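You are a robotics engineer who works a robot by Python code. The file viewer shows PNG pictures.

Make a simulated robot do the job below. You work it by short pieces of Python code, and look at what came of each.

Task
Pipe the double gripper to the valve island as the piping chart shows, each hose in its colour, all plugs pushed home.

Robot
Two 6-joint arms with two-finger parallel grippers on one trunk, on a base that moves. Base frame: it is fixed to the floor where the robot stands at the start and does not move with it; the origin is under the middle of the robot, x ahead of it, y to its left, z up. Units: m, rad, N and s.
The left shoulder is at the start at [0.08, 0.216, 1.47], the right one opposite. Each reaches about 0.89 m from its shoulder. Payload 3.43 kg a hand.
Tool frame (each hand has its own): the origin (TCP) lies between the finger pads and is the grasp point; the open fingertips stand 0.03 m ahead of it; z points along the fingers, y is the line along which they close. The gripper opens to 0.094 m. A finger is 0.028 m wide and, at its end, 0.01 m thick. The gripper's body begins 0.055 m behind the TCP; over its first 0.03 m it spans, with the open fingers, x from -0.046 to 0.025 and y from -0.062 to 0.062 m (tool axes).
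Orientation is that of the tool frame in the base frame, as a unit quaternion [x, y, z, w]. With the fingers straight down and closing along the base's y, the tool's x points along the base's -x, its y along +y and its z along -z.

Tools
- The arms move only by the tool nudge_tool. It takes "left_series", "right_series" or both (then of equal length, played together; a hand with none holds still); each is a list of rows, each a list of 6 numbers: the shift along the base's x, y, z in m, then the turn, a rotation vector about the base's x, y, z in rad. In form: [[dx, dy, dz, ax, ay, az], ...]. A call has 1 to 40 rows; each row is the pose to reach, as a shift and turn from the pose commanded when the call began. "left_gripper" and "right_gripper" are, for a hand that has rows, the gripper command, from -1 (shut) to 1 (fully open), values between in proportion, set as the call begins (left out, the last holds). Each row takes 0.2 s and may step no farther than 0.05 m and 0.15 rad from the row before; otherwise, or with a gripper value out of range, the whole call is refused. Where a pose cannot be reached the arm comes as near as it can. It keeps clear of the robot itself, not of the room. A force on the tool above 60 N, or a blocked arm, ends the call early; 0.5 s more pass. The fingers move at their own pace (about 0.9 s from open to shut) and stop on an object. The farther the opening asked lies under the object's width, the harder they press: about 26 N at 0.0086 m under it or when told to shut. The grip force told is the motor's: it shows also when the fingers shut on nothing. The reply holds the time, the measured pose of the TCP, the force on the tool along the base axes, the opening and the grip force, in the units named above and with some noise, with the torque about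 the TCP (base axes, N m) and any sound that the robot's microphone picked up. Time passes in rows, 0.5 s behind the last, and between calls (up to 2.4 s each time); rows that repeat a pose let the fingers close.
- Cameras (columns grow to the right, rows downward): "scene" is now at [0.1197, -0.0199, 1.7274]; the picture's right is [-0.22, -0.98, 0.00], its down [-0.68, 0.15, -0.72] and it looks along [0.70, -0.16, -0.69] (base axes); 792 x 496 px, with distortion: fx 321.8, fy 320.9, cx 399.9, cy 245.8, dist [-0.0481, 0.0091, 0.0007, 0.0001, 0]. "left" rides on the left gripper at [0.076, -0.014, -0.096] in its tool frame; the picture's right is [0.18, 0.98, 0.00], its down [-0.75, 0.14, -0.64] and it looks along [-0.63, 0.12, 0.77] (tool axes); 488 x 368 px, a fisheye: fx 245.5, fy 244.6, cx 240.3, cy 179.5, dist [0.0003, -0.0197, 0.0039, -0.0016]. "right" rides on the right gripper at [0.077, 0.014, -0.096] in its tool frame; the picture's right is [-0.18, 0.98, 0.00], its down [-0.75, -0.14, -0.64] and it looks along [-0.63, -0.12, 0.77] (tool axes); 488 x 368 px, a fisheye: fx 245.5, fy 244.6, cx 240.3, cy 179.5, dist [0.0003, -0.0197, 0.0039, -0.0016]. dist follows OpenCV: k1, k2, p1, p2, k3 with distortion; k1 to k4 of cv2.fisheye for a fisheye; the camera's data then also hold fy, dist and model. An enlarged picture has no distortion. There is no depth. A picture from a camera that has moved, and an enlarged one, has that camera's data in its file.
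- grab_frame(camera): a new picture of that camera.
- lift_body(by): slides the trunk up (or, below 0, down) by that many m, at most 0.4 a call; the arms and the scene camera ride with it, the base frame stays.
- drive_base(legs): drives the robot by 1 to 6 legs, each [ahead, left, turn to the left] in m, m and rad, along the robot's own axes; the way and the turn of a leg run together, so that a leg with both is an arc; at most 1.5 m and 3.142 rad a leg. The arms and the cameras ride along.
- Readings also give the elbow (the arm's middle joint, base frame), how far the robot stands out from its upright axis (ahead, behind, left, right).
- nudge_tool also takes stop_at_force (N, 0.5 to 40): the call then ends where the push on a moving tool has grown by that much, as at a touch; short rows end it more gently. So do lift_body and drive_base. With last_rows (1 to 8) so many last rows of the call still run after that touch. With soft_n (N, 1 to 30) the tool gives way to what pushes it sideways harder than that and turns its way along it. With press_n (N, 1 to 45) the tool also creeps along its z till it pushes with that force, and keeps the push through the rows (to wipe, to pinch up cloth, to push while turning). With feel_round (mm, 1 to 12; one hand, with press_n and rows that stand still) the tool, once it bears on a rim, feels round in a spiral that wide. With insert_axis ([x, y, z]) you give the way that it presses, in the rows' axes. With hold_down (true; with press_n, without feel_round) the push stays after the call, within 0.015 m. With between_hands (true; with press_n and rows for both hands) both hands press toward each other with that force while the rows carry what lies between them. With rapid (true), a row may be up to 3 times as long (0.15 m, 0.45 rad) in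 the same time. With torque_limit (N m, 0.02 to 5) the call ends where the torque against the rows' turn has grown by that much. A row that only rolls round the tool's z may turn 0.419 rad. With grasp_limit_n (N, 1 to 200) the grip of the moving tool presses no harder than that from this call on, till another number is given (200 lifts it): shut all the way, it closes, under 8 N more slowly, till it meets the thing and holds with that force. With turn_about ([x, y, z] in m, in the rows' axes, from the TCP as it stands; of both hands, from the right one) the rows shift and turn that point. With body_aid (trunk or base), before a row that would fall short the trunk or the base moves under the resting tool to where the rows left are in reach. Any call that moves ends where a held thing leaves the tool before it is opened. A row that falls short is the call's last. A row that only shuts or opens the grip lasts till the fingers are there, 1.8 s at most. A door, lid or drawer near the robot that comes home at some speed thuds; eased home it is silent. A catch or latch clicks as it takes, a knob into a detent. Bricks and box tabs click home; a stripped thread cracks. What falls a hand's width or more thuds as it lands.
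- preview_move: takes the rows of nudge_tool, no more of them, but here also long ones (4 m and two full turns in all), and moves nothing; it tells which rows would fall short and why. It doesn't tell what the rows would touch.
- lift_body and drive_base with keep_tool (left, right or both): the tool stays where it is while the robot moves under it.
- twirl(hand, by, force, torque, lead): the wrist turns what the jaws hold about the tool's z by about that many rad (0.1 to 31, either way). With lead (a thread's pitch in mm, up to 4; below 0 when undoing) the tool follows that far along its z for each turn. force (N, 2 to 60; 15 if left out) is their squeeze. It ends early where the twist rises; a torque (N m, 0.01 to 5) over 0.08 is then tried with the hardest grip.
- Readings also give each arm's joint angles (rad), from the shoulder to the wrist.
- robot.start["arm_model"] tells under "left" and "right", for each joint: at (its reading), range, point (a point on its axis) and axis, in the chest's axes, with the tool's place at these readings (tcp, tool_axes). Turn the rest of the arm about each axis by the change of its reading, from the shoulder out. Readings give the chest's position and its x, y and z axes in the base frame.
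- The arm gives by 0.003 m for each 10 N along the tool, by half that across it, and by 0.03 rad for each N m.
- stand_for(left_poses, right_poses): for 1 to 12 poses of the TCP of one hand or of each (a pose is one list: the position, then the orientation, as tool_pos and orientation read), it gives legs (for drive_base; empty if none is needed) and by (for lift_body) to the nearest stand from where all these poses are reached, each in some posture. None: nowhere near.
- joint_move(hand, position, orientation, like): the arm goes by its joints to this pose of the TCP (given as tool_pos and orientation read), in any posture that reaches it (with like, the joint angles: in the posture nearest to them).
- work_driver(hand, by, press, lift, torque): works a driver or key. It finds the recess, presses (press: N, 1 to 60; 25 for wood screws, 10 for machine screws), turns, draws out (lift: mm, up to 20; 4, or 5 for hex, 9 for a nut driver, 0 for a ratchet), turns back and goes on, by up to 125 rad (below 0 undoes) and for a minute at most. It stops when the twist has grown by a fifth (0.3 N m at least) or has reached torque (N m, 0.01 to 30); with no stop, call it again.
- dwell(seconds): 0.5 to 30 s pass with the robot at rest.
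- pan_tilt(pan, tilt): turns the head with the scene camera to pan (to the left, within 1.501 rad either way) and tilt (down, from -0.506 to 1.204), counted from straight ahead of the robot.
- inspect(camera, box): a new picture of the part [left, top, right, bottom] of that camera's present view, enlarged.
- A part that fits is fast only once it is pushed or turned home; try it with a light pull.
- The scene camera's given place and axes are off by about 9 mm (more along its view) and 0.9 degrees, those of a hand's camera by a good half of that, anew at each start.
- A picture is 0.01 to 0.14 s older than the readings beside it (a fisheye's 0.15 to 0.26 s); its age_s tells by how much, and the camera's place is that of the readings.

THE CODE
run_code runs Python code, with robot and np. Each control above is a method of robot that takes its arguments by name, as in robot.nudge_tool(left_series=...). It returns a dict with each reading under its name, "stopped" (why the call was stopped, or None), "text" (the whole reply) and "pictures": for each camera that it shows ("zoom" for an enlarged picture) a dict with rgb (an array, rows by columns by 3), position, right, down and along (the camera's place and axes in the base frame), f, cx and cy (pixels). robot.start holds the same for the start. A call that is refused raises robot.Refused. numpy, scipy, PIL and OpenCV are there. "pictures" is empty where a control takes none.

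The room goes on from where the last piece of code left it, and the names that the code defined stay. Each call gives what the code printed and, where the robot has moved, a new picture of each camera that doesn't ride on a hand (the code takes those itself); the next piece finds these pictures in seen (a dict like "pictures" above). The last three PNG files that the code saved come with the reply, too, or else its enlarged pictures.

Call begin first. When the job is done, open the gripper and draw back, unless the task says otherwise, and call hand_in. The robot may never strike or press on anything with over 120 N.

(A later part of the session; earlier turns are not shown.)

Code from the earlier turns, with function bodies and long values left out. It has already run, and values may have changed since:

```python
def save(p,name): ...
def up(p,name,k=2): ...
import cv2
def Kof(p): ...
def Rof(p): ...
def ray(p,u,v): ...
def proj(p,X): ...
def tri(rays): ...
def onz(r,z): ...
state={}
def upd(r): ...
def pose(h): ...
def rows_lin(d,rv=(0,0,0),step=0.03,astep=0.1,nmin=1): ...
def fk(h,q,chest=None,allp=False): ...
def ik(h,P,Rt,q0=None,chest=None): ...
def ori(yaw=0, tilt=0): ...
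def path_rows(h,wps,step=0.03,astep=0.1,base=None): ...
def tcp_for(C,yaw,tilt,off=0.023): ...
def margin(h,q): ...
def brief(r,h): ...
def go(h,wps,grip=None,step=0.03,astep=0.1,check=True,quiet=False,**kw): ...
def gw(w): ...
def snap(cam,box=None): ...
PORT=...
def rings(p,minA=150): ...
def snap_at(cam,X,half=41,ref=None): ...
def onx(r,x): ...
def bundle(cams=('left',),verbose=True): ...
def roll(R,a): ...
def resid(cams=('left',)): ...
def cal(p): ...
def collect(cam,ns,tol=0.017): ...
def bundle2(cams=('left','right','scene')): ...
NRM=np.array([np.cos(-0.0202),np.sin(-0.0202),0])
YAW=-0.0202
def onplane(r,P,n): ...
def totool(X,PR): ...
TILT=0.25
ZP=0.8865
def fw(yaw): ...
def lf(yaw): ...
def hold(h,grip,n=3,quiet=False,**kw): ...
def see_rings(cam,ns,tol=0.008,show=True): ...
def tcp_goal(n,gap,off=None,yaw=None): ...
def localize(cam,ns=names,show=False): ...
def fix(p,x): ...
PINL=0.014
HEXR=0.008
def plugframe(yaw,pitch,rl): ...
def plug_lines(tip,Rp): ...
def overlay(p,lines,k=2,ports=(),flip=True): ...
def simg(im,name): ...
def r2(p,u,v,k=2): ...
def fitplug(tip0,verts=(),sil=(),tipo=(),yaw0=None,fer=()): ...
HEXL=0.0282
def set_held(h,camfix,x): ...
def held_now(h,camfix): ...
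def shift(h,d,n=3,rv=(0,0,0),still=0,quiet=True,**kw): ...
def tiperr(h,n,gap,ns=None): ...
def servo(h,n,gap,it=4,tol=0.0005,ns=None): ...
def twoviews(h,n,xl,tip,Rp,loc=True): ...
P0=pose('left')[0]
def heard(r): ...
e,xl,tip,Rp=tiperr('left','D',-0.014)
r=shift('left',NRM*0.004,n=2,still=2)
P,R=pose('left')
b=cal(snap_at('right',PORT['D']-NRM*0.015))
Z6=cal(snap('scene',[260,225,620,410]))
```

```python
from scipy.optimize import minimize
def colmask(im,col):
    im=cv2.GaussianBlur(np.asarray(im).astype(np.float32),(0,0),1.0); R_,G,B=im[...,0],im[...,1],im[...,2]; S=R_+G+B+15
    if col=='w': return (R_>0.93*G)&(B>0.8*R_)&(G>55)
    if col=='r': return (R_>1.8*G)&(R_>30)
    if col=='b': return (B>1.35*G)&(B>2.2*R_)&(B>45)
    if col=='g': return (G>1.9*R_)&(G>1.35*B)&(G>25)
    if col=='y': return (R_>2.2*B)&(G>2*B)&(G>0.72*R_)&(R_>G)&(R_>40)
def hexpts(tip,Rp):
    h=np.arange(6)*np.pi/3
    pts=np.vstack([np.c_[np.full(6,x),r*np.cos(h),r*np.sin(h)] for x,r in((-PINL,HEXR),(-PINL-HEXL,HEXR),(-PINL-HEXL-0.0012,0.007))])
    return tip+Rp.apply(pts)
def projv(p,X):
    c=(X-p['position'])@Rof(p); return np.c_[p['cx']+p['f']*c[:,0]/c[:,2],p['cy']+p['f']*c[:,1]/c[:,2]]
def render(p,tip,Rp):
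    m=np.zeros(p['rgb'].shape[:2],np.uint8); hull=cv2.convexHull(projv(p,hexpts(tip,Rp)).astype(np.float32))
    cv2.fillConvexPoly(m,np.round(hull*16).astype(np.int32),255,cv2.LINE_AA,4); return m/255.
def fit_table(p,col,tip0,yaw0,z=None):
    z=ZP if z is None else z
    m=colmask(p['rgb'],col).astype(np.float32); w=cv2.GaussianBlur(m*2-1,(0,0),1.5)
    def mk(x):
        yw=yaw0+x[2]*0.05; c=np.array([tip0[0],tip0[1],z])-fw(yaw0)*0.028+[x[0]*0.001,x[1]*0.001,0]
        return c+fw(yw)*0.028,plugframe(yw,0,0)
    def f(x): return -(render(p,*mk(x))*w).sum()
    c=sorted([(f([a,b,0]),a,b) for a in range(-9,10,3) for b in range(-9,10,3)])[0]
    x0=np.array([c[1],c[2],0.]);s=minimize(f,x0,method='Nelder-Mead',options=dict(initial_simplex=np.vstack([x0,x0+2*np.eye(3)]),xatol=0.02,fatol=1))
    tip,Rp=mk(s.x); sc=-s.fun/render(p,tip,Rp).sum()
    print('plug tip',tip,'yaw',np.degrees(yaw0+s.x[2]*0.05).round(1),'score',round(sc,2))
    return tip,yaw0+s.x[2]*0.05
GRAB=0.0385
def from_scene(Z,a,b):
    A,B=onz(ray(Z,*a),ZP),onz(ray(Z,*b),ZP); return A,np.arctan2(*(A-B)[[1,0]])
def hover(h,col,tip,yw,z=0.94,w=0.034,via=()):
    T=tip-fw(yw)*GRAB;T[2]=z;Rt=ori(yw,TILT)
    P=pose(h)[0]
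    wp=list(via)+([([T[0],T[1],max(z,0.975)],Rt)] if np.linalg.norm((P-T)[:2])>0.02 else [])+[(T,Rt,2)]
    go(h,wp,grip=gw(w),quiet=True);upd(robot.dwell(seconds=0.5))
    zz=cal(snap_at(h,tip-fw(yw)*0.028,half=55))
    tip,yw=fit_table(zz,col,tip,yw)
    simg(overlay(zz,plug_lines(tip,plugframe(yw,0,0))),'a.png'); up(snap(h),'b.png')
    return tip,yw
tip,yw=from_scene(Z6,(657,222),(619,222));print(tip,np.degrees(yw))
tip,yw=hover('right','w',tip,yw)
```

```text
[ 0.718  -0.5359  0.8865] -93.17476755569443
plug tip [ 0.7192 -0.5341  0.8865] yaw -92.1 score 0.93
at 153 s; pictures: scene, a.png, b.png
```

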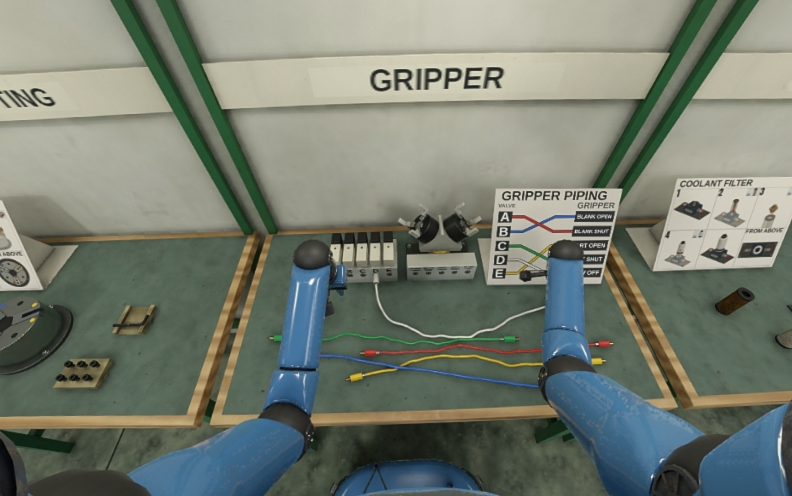

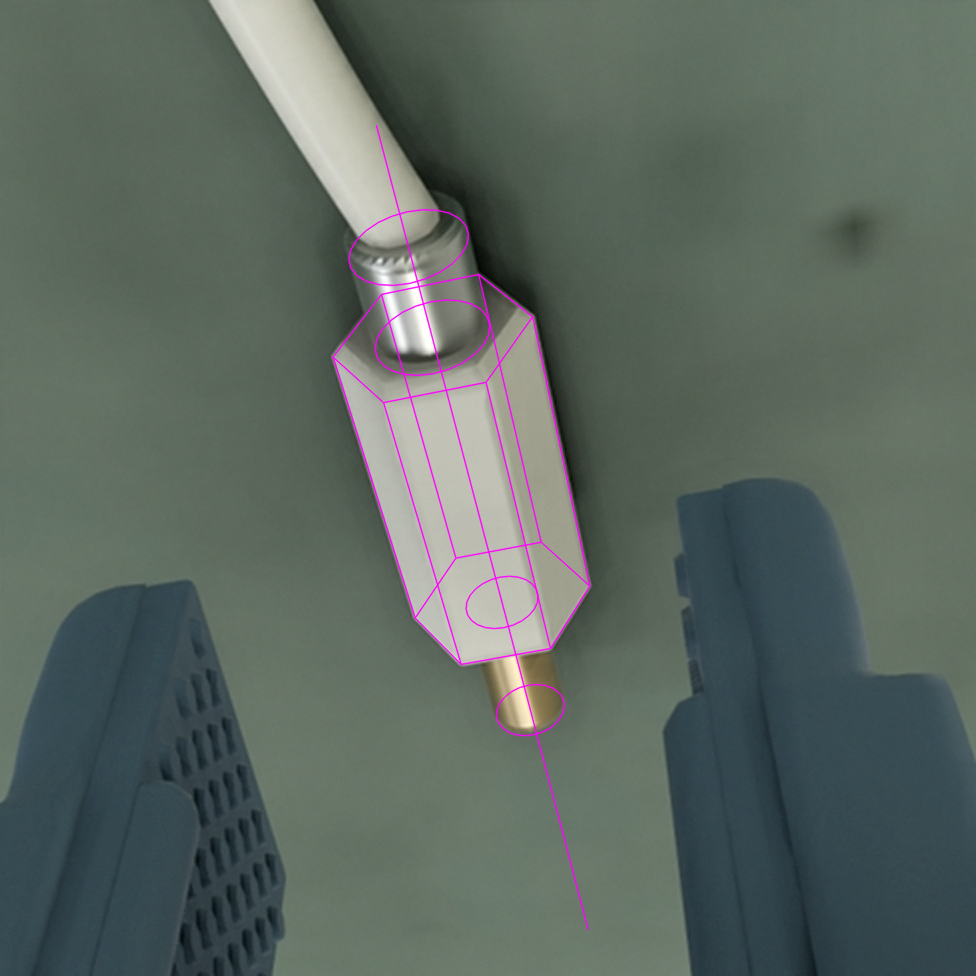

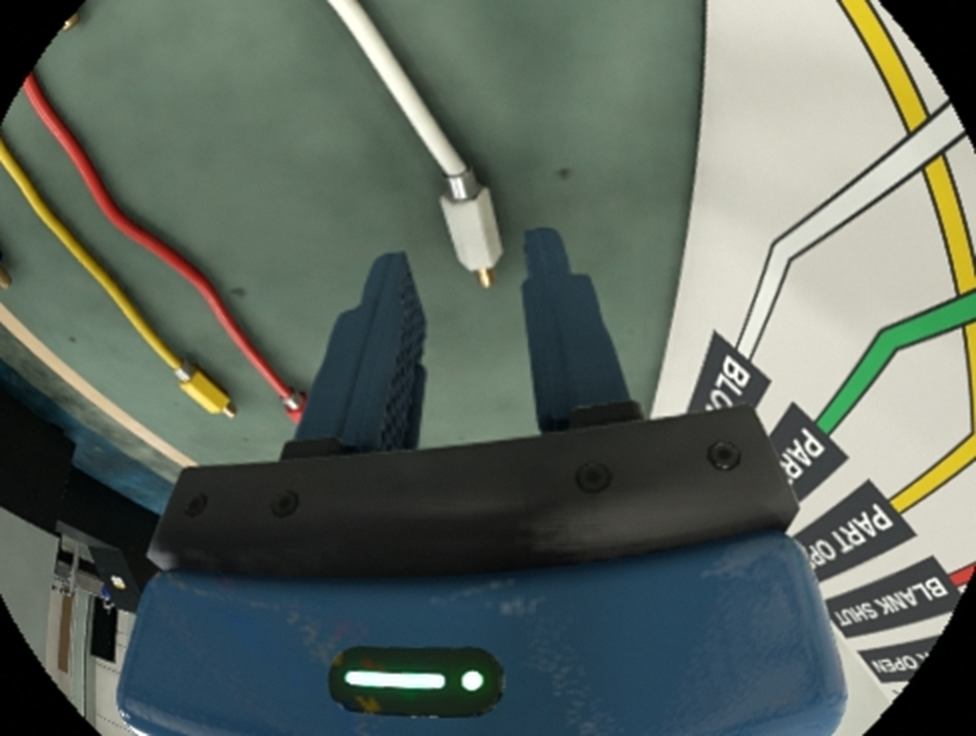

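```python
def grasp(h,col,tip,yw,zg=0.9128,w=0.026):
    T=tip-fw(yw)*GRAB;T[2]=0.925;Rt=ori(yw,TILT)
    go(h,[(T,Rt,3)],grip=gw(w),quiet=True)
    T[2]=zg
    go(h,[(T,Rt,6)],stop_at_force=4,quiet=True)
    for i in range(3):
        upd(robot.dwell(seconds=0.5))
        zz=cal(snap_at(h,tip-fw(yw)*0.028,half=55)); tip,yw=fit_table(zz,col,tip,yw)
        P,R=pose(h); d=tip-P; e=np.array([d@fw(yw)-GRAB,d@lf(yw),zg-P[2]]); print('  err mm',(e*1000).round(1),'F',state[h+'_mean force'])
        if (abs(e[0])<0.0013 and abs(e[1])<0.002 and abs(e[2])<0.0011) or i==2: break
        shift(h,fw(yw)*e[0]+lf(yw)*e[1]+[0,0,e[2]],n=2,stop_at_force=4)
    hold(h,-1,5)
    P1,R1=pose(h); f_=R1.apply([-1,0,0]); y1=np.arctan2(f_[1],f_[0])
    t1=P1+fw(y1)*(d@fw(yw)); t1[2]=ZP
    c=cal(snap(h)); set_held(h,c,np.r_[t1,y1,0,0])
    go(h,[(P1+[0,0,0.03],R1,4)],quiet=True)
    c=cal(snap(h)); t,Rp=held_now(h,c); zz=cal(snap_at(h,t-fw(y1)*0.022))
    simg(overlay(zz,plug_lines(t,Rp)),'a.png'); print('width',state[h+'_width'])
grasp('right','w',tip,yw)
```

```text
plug tip [ 0.7179 -0.5341  0.8865] yaw -91.7 score 0.61
  err mm [-0.5 -2.2 -0.7] F [0.11, 0.04, 0.31]
plug tip [ 0.718  -0.5349  0.8865] yaw -91.2 score 0.56
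  err mm [ 2.3 -1.2 -0.4] F [0.24, 0.0, -0.18]
plug tip [ 0.7174 -0.5343  0.8865] yaw -91.8 score 0.48
  err mm [-1.2  0.6 -0.5] F [-0.13, 0.05, -0.28]
right t 159.7 pos [0.7178, -0.4968, 0.9122] q [0.712, 0.691, -0.088, 0.086] F [0.7, -0.4, 1.0] w 0.0149 g 26.2 stopped: None
width 0.0149
at 161 s; pictures: scene, a.png
```

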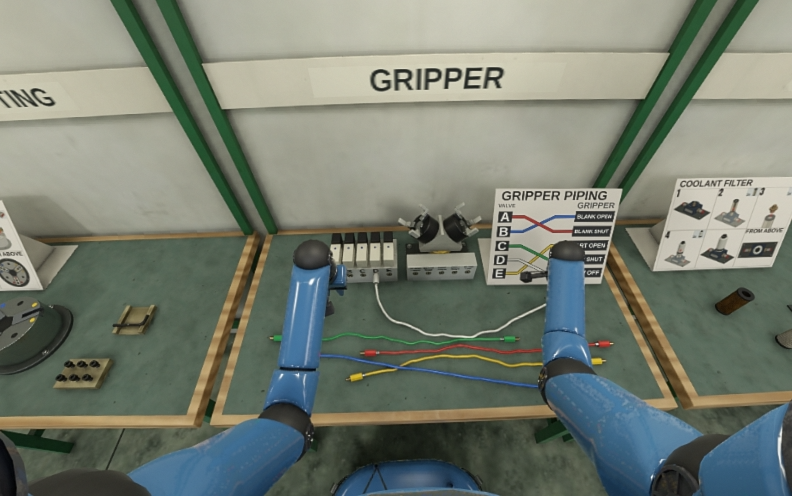

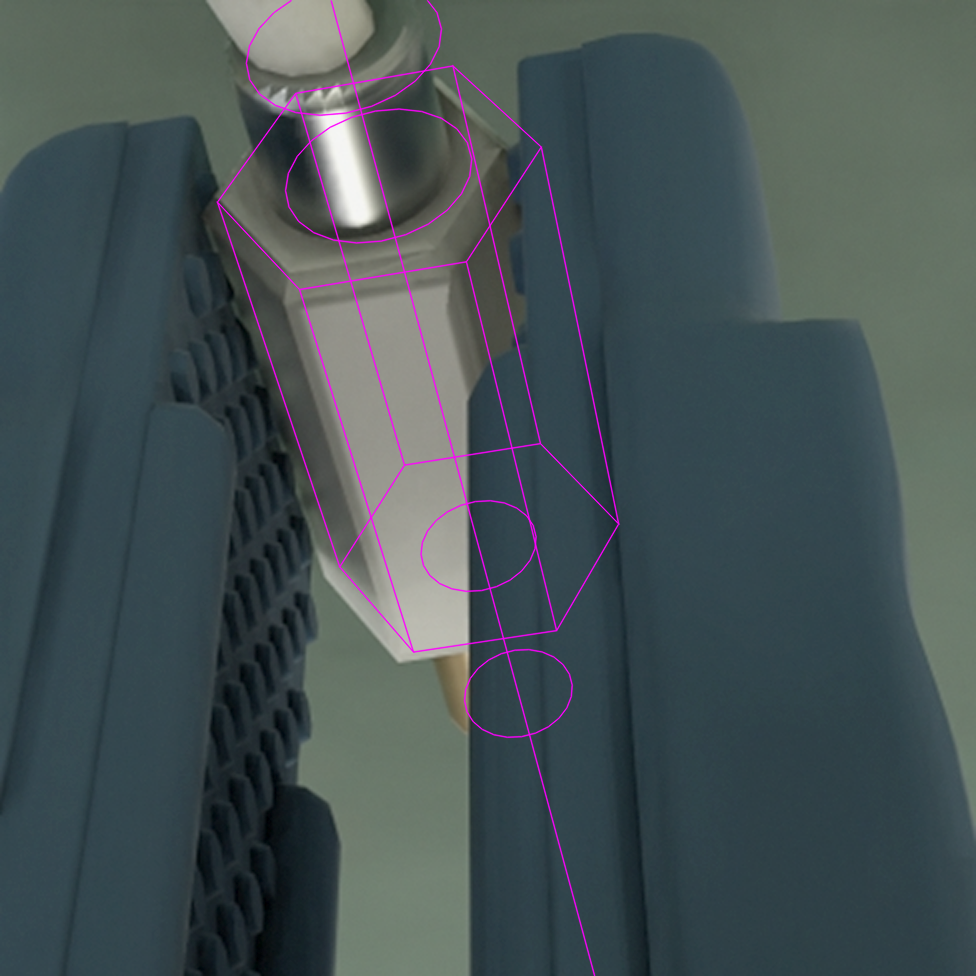

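```python
OFF=np.array([0.0378,0,-0.026])
def side_pose(o,n):
    s=1 if o=='left' else -1
    return ([0.752,PORT[n][1]+s*0.152,1.0],ori(-s*1.0,0.35))
go('right',[([0.705,-0.45,0.975],ori(-1.3,TILT)),([0.72,-0.31,0.98],ori(-0.25,TILT)),([0.75,-0.268,0.965],ori(YAW,TILT)),(tcp_goal('p5',0.028),ori(YAW,TILT),3)],astep=0.08,step=0.02)
go('left',[side_pose('left','p5')],grip=1)
def measure(h,n,col):
    o='right' if h=='left' else 'left'
    upd(robot.dwell(seconds=0.5))
    xl=localize(h);xr=localize(o)
    tip,Rp=held_now(h,fix(cal(snap(h)),xl))
    a=fix(cal(snap_at(h,tip-NRM*0.022)),xl); b=fix(cal(snap_at(o,tip-NRM*0.005)),xr)
    ln=plug_lines(tip,Rp)
    simg(overlay(a,ln,ports=[n]),'a.png');simg(overlay(b,ln,ports=[n]),'b.png')
    print('tip-port',(tip-PORT[n])*1000,Rp.as_euler('ZYX'))
    return a,b,tip,Rp
a,b,tip,Rp=measure('right','p5','w')
```

```text
right t 166.1 pos [0.7716, -0.2664, 0.9471] q [0.01, 0.992, 0.0, 0.124] F [0.1, 0.3, 0.1] w 0.0149 g 25.9 stopped: None
left t 168.9 pos [0.7484, -0.1161, 1.0006] q [0.475, 0.863, -0.082, 0.152] F [0.0, 0.0, -0.4] w 0.0942 g 0.0 stopped: None
loc right ['p2', 'p3', 'p4'] [-0.54 -0.41  0.43 -0.15 -0.05  0.09] res 0.03
loc left ['E', 'p2', 'p3', 'p4', 'p5'] [-0.54 -1.02  0.28  0.18  0.1  -2.  ] res 0.09
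tip-port [-29.3404   1.5037   0.7425] [-0.0188 -0.0013 -0.0008]
at 169 s; pictures: scene, a.png, b.png
```

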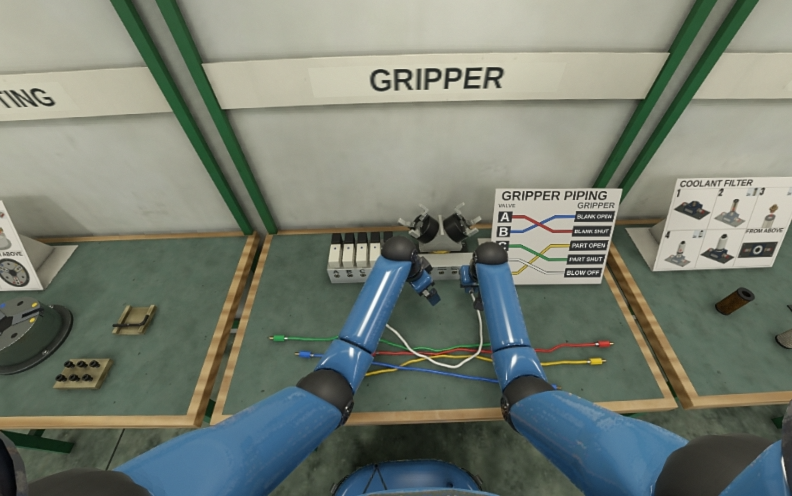

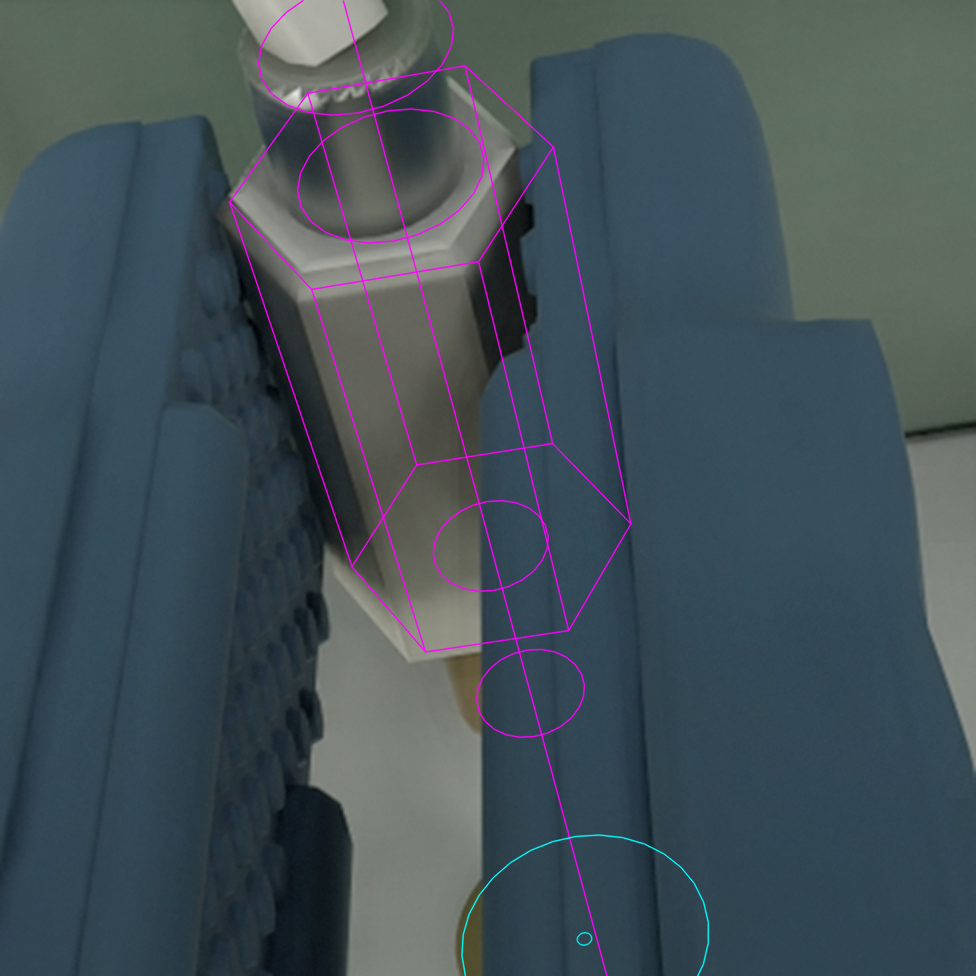

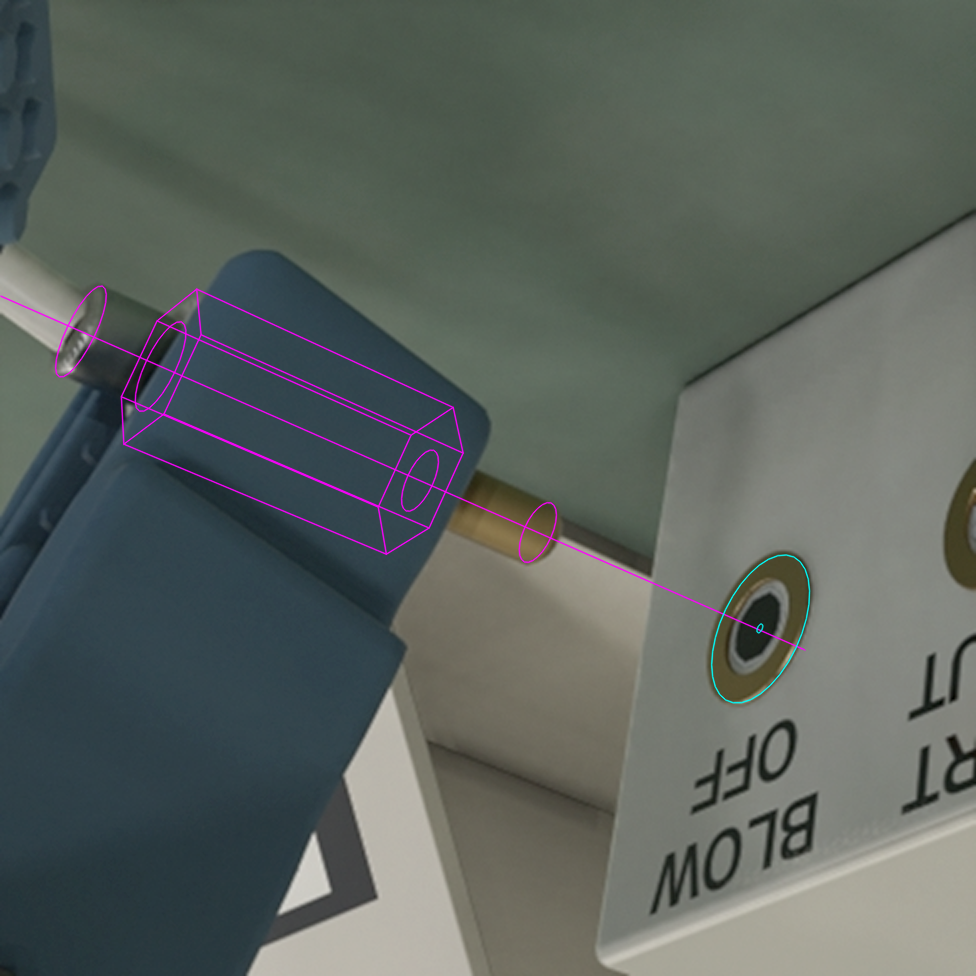

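```python
def refit(h,a,b,tip,front=(),rear=(),sil=(),silA=(),tipo=(),fer=()):
    x=fitplug(tip,verts=[(r2(a,u,v),(-PINL,an)) for u,v,an in front]+[(r2(a,u,v),(-PINL-HEXL,an)) for u,v,an in rear],
       sil=[r2(b,*q) for q in sil]+[r2(a,*q) for q in silA],tipo=[r2(b,*q) for q in tipo],fer=[r2(b,*q) for q in fer])
    set_held(h,a,x); return x
x=refit('right',a,b,tip,front=[(410,661,120)],rear=[(299,302,120),(467,275,60)],sil=[(485,474),(535,496),(460,532),(510,555)],silA=[(452,672)],tipo=[(562,535)])
e,xl,tip,Rp=servo('right','p5',0.004)
a,b=twoviews('right','p5',xl,tip,Rp)
```

```text
tip [ 0.8081 -0.2676  0.9218] ypr [-0.0256  0.0189  0.0252] res [-0.02  0.1  -0.05 -0.08 -0.08 -0.06  0.09  0.06  0.08 -0.16 -0.01 -0.07 -0.05 -0.03 -0.07] sd [0.0002 0.0002 0.0001 0.0049 0.0054 0.0234]
loc right ['p2', 'p3', 'p4'] [-0.57 -0.45  0.46 -0.14 -0.06 -0.01] res 0.05
  need (fwd,left,up) mm [23.45  0.01 -0.38] plug ypr [-0.026 -0.019  0.025]
loc right ['p2', 'p3', 'p4'] [ 1.31 -0.81 -0.08 -0.33 -0.5  -1.07] res 0.04
  need (fwd,left,up) mm [-0.52  0.05  0.09] plug ypr [-0.024 -0.017  0.027]
loc left ['E', 'p2', 'p3', 'p4'] [-0.45 -1.04  0.27  0.34  0.06 -2.23] res 0.04
at 171 s; pictures: scene, a.png, b.png
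```

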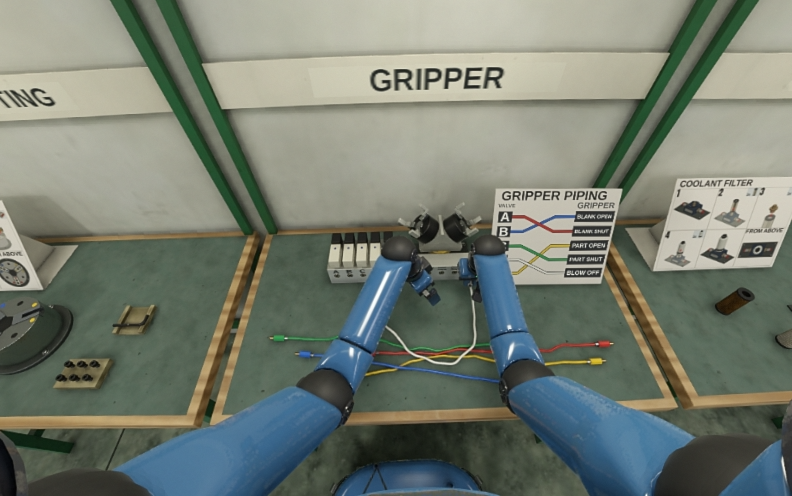

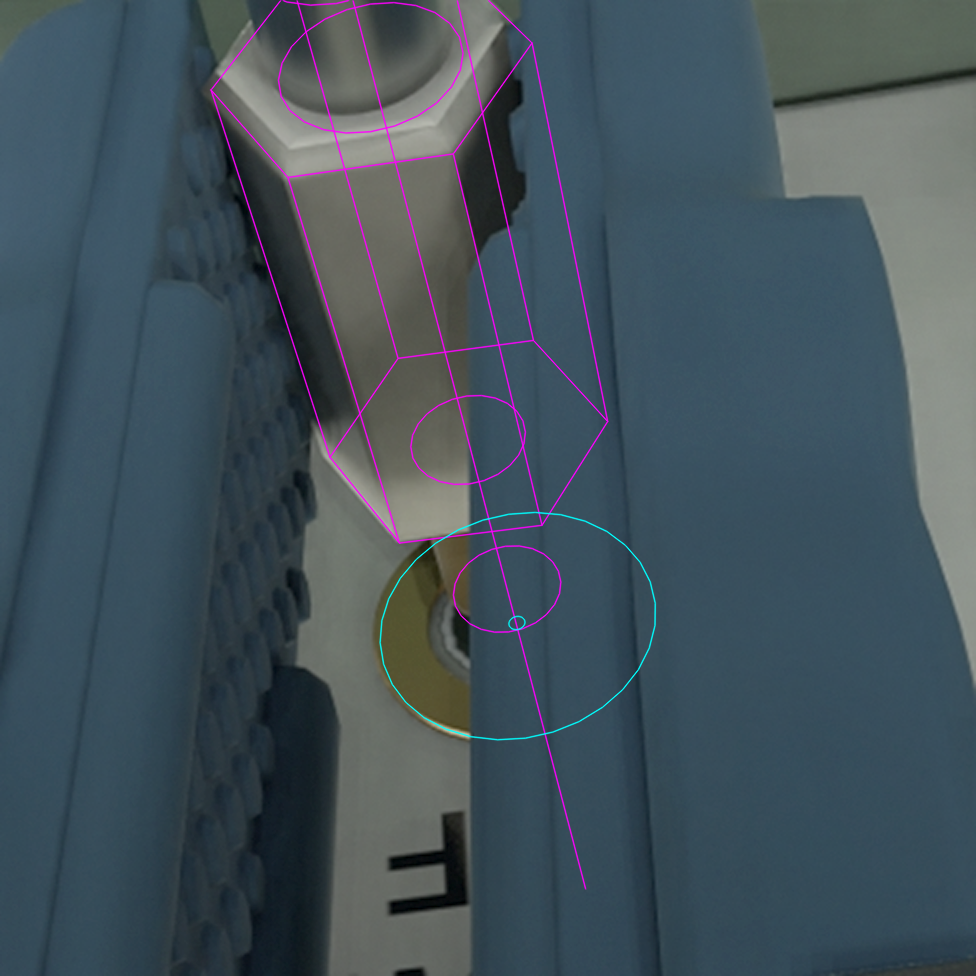

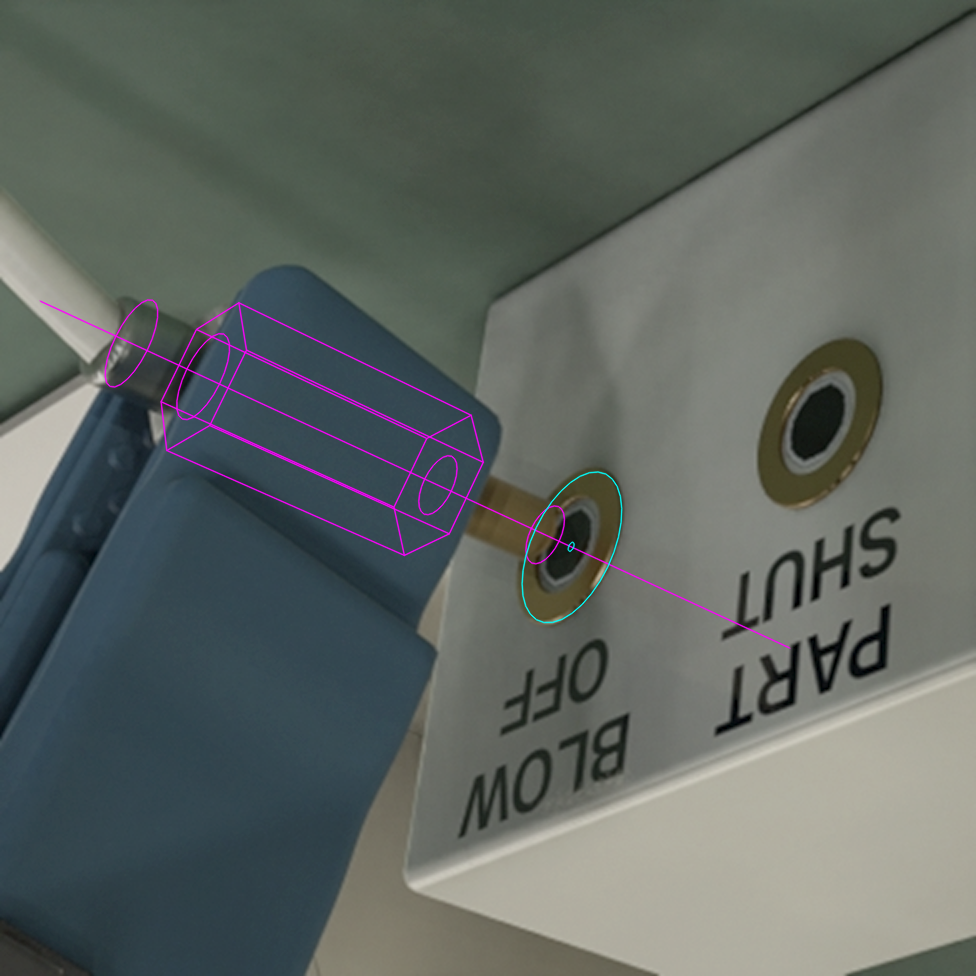

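```python
def push(h,n,gap):
    P0=pose(h)[0]; snapd=False
    for i in range(12):
        d=0.008 if i==0 else (0.004 if not snapd else 0.0025)
        r=shift(h,NRM*d,n=int(d/0.001),still=3,stop_at_force=9)
        P=pose(h)[0]; F=np.array(r.get(h+'_mean force') or r[h+'_wrist_force']); dep=(P-P0)@NRM-gap
        snapd=snapd or bool(heard(r)); print(i,'depth',round(dep*1000,1),((P-P0)*1000).round(1)[1:],F,heard(r))
        if dep<0.005 and F[0]<-7.5: print('BLOCKED'); return False
        if np.abs(F[1:]).max()>9: print('SIDE LOAD'); return False
        if F[0]<-14.5: break
    return snapd and dep>0.011
def pulltest(h):
    P0=pose(h)[0];F=np.array(state[h+'_mean force'])
    r=shift(h,-NRM*(abs(F[0])/1800),n=4,still=3)
    for i in range(5):
        if r[h+'_mean force'][0]>4: break
        r=shift(h,-NRM*0.0015,n=2,still=3)
    mv=(pose(h)[0]-P0)@NRM; print('pull',r[h+'_mean force'],'moved mm',round(mv*1000,2),heard(r))
    ok=r[h+'_mean force'][0]>4 and mv>-0.0015
    r=shift(h,NRM*(r[h+'_mean force'][0]+1)/1800,n=2,still=2);print('unloaded',r[h+'_mean force'])
    return ok
def release(h,n):
    o='right' if h=='left' else 'left'
    hold(h,gw(0.025),3,quiet=True)
    P,R=pose(h)
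    go(h,[(P+[-0.010,0,0.032],R,5),(P+[-0.04,0.0,0.065],R,2)],quiet=True)
    upd(robot.dwell(seconds=0.5))
    b=cal(snap_at(o,PORT[n]-NRM*0.015));simg(overlay(b,[]),'a.png')
PARK={'left':([0.62,0.42,1.06],ori(0.6,0.45)),'right':([0.60,-0.62,1.06],ori(-0.9,0.45))}
def park(h):
    P,R=pose(h); s=1 if h=='left' else -1
    go(h,[([min(P[0],0.73),P[1]+s*0.04,1.04],R,2),PARK[h]],quiet=True,step=0.035,astep=0.12)
def overview():
    global Z6
    upd(robot.dwell(seconds=0.5));Z6=cal(snap('scene',[260,235,620,420]));save(Z6,'c.png')
ok=push('right','p5',0.0035);print(ok)
if ok and pulltest('right'):
    release('right','p5');park('right');park('left');overview()
```

```text
0 depth 3.5 [0.7 0.8] [-2.08  0.75  0.6 ] []
1 depth 6.6 [ 0.5 -1.1] [-2.63  0.01  0.13] []
2 depth 8.6 [1.3 0.7] [-7.8   0.92  1.46] []
3 depth 10.6 [0.6 1. ] [-11.87   0.29   2.63] []
4 depth 13.5 [0.1 1.3] [-12.41   1.23   1.63] ['heard: snap']
5 depth 13.6 [0.1 1.4] [-16.29   0.73   2.8 ] []
True
pull [5.3, -0.14, -0.41] moved mm -0.5 []
unloaded [0.28, 0.51, 1.56]
at 198 s; pictures: scene, a.png, c.png
```

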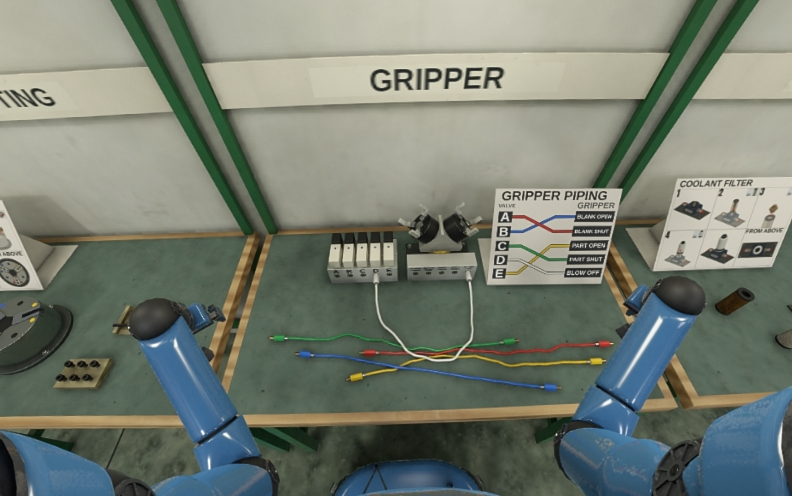

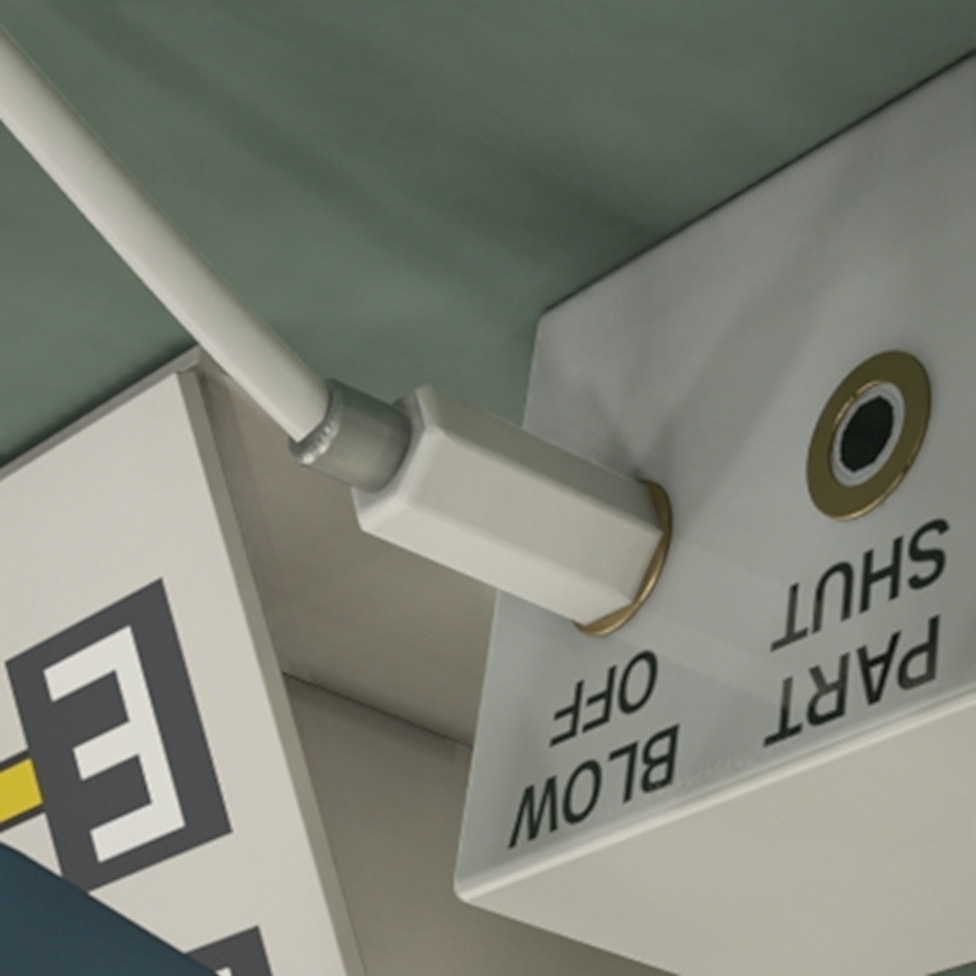

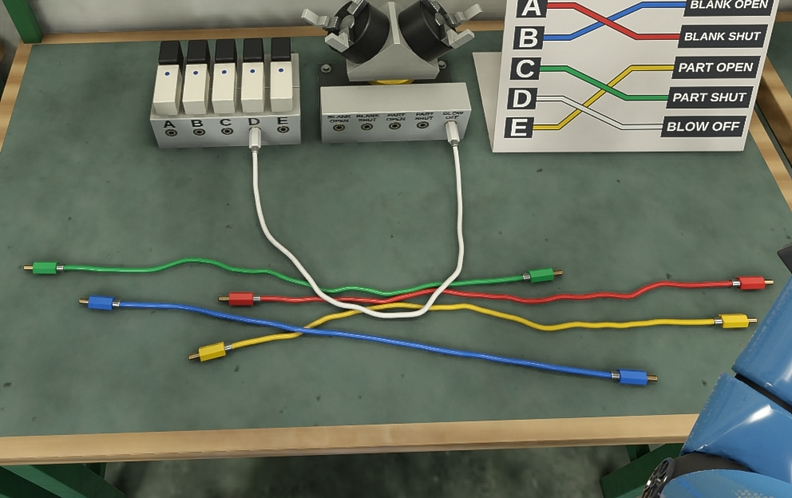

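```python
tip,yw=from_scene(Z6,(24,268),(64,268));print(tip,np.degrees(yw))
tip,yw=hover('left','g',tip,yw)
```

```text
[0.6658 0.3158 0.8865] 86.94835234658969
plug tip [0.667  0.3148 0.8865] yaw 86.9 score 0.1
at 201 s; pictures: scene, a.png, b.png
```

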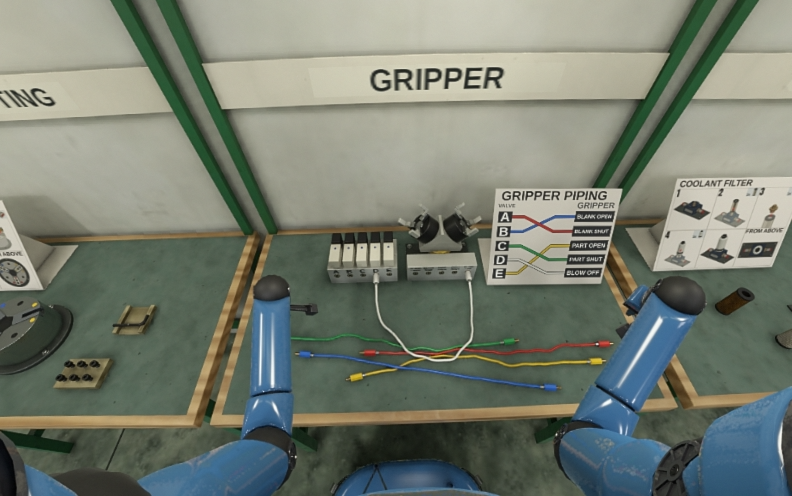

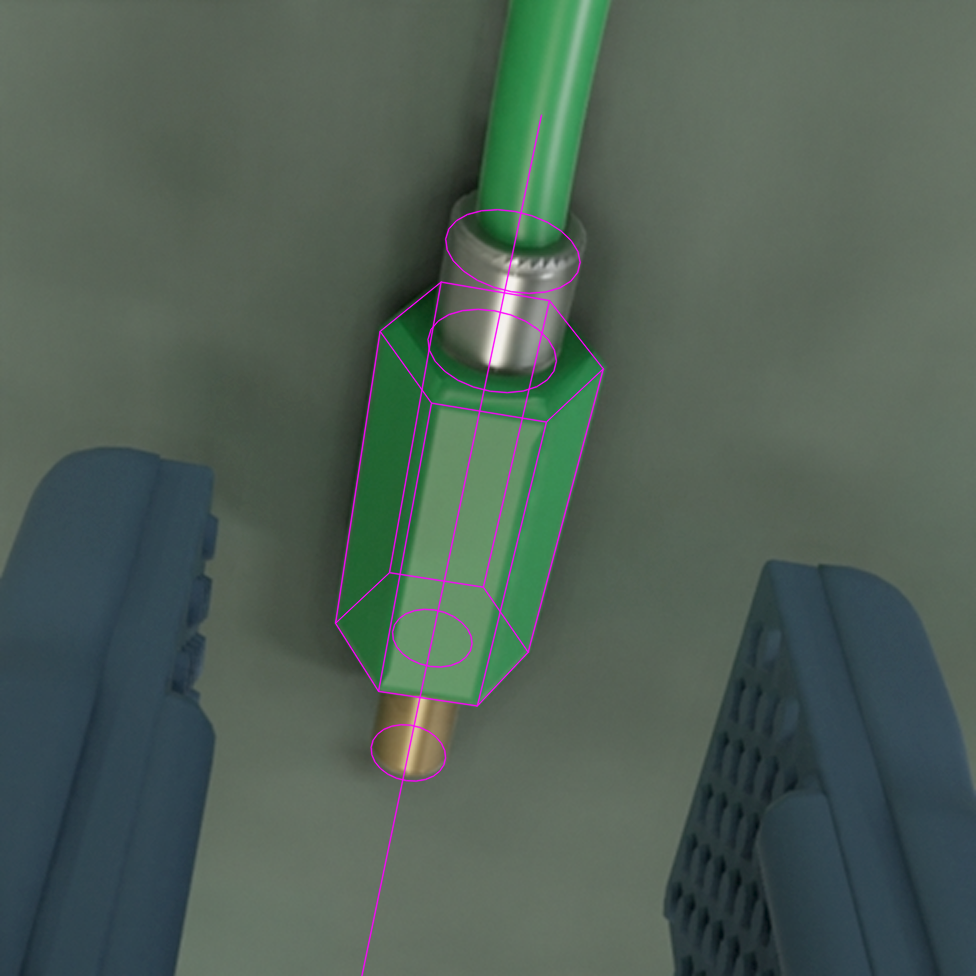

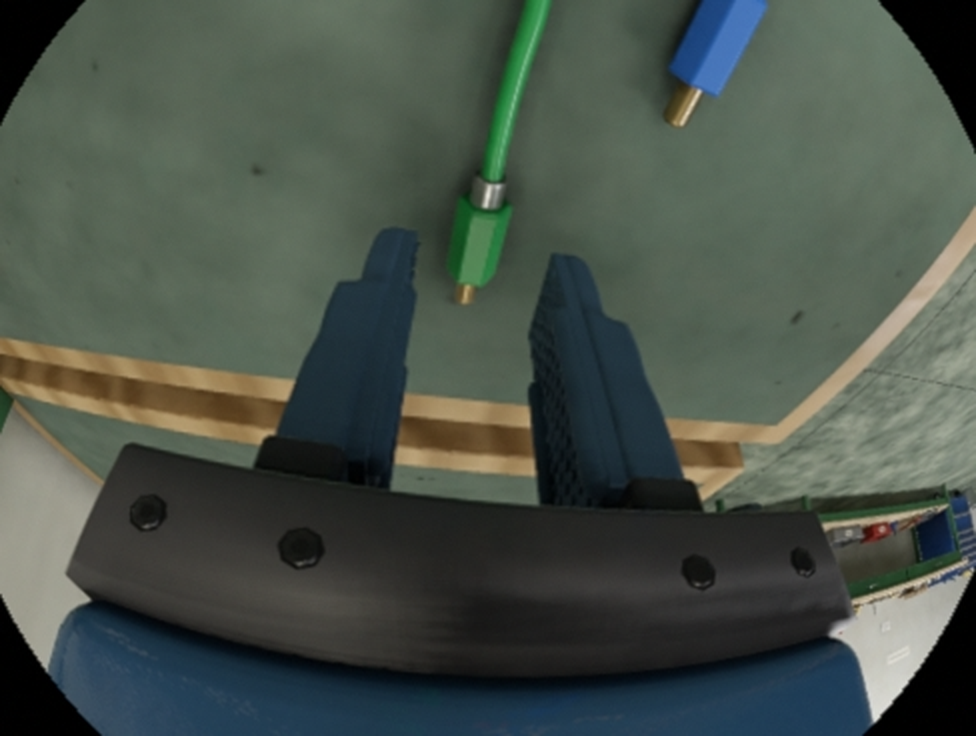

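```python
_cm=colmask
def colmask(im,col):
    if col=='g':
        im=cv2.GaussianBlur(np.asarray(im).astype(np.float32),(0,0),1.0); R_,G,B=im[...,0],im[...,1],im[...,2]
        return (G>1.48*R_)&(G>1.35*B)&(G>22)
    return _cm(im,col)
grasp('left','g',tip,yw)
assert 0.012<state['left_width']<0.017
go('left',[([0.68,0.24,0.975],ori(1.2,TILT)),([0.73,0.10,0.98],ori(0.25,TILT)),([0.755,0.055,0.965],ori(YAW,TILT)),(tcp_goal('C',0.028),ori(YAW,TILT),3)],astep=0.08,step=0.02)
go('right',[([0.68,-0.35,1.04],ori(0.1,0.4)),side_pose('right','C')],grip=1)
a,b,tip,Rp=measure('left','C','g')
```

```text
plug tip [0.667  0.3168 0.8865] yaw 87.1 score 0.42
  err mm [ 2.   0.1 -0.6] F [0.08, -0.46, -0.28]
plug tip [0.6675 0.3144 0.8865] yaw 87.3 score 0.4
  err mm [-2.6 -0.4  0.2] F [-0.07, -0.2, 0.2]
plug tip [0.6669 0.3165 0.8865] yaw 87.5 score 0.44
  err mm [ 1.8 -0.7 -0.5] F [-0.03, 0.22, 0.53]
left t 208.1 pos [0.6645, 0.276, 0.9137] q [-0.68, 0.722, 0.088, 0.091] F [0.7, 0.7, 0.8] w 0.0149 g 25.8 stopped: None
width 0.0
Traceback (most recent call last):
  File "code47", line 9, in <module>
    assert 0.012<state['left_width']<0.017
           ^^^^^^^^^^^^^^^^^^^^^^^^^^^^^^^
AssertionError
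at 209 s; pictures: scene, a.png
```

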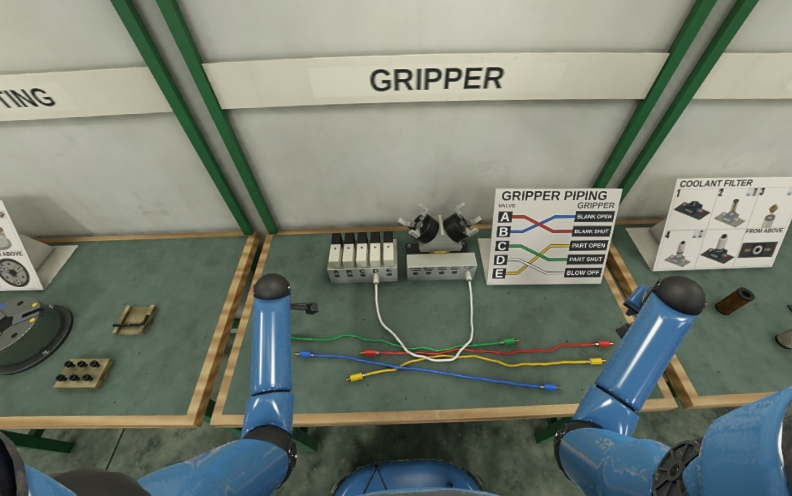

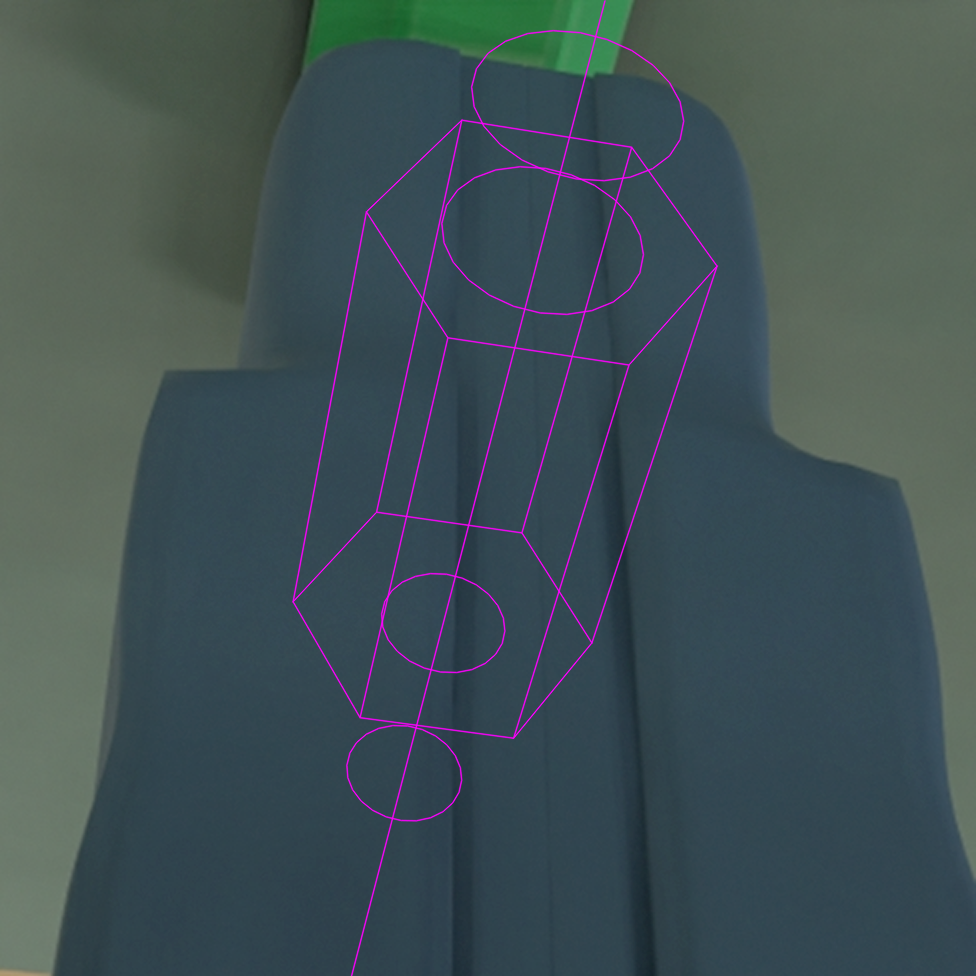

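```python
print(robot.dwell(seconds=0.5)['text'])
hold('left',gw(0.036),3)
upd(robot.dwell(seconds=0.5))
zz=cal(snap_at('left',tip-fw(yw)*0.028,half=55))
tip,yw=fit_table(zz,'g',tip,yw)
simg(overlay(zz,plug_lines(tip,plugframe(yw,0,0))),'a.png'); up(snap('left'),'b.png')
```

```text
t: 209.8
left_tool_pos: [0.6646, 0.2756, 0.943]
left_orientation: [-0.68, 0.722, 0.088, 0.09]
left_wrist_force: [-0.6, -0.7, 0.1]
left_mean force: [-0.22, 0.21, -0.1]
left_ft_torque: [0.0, 0.03, -0.01]
left_width: 0.0
left_grasp_force: 19.9
left_joint angles: [0.141, 0.168, 0.0, 1.548, -0.248, -1.663, 1.34]
left_elbow: [0.3448, 0.1817, 1.1336]
right_tool_pos: [0.5989, -0.6193, 1.0595]
right_orientation: [0.424, 0.877, -0.096, 0.203]
right_wrist_force: [1.2, 0.2, -0.2]
right_mean force: [0.36, 0.05, -0.4]
right_ft_torque: [0.0, -0.02, -0.02]
right_width: 0.025
right_grasp_force: 0.1
right_joint angles: [0.768, 0.194, 0.0, 1.834, -0.054, -1.576, 0.122]
right_elbow: [0.3257, -0.3364, 1.1351]
trunk travel left (down, up): [-0.816, 0.024]
robot x, y, heading: [0.1687, -0.0551, 0.001]
stands out: [0.543, 0.369, 0.356, 0.603]
chest position: [0.1704, -0.0498, 1.4834]
chest axes: [[1.0, -0.0001, -0.0002], [0.0001, 1.0, 0.0], [0.0002, 0.0, 1.0]]
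head pan, tilt: [-0.049, 0.899]
left t 211.1 pos [0.6648, 0.2755, 0.9427] q [-0.68, 0.722, 0.088, 0.09] F [-0.7, -0.4, 0.9] w 0.0362 g 0.0 stopped: None
plug tip [0.6697 0.3151 0.8865] yaw 86.1 score 0.75
at 212 s; pictures: scene, a.png, b.png
```

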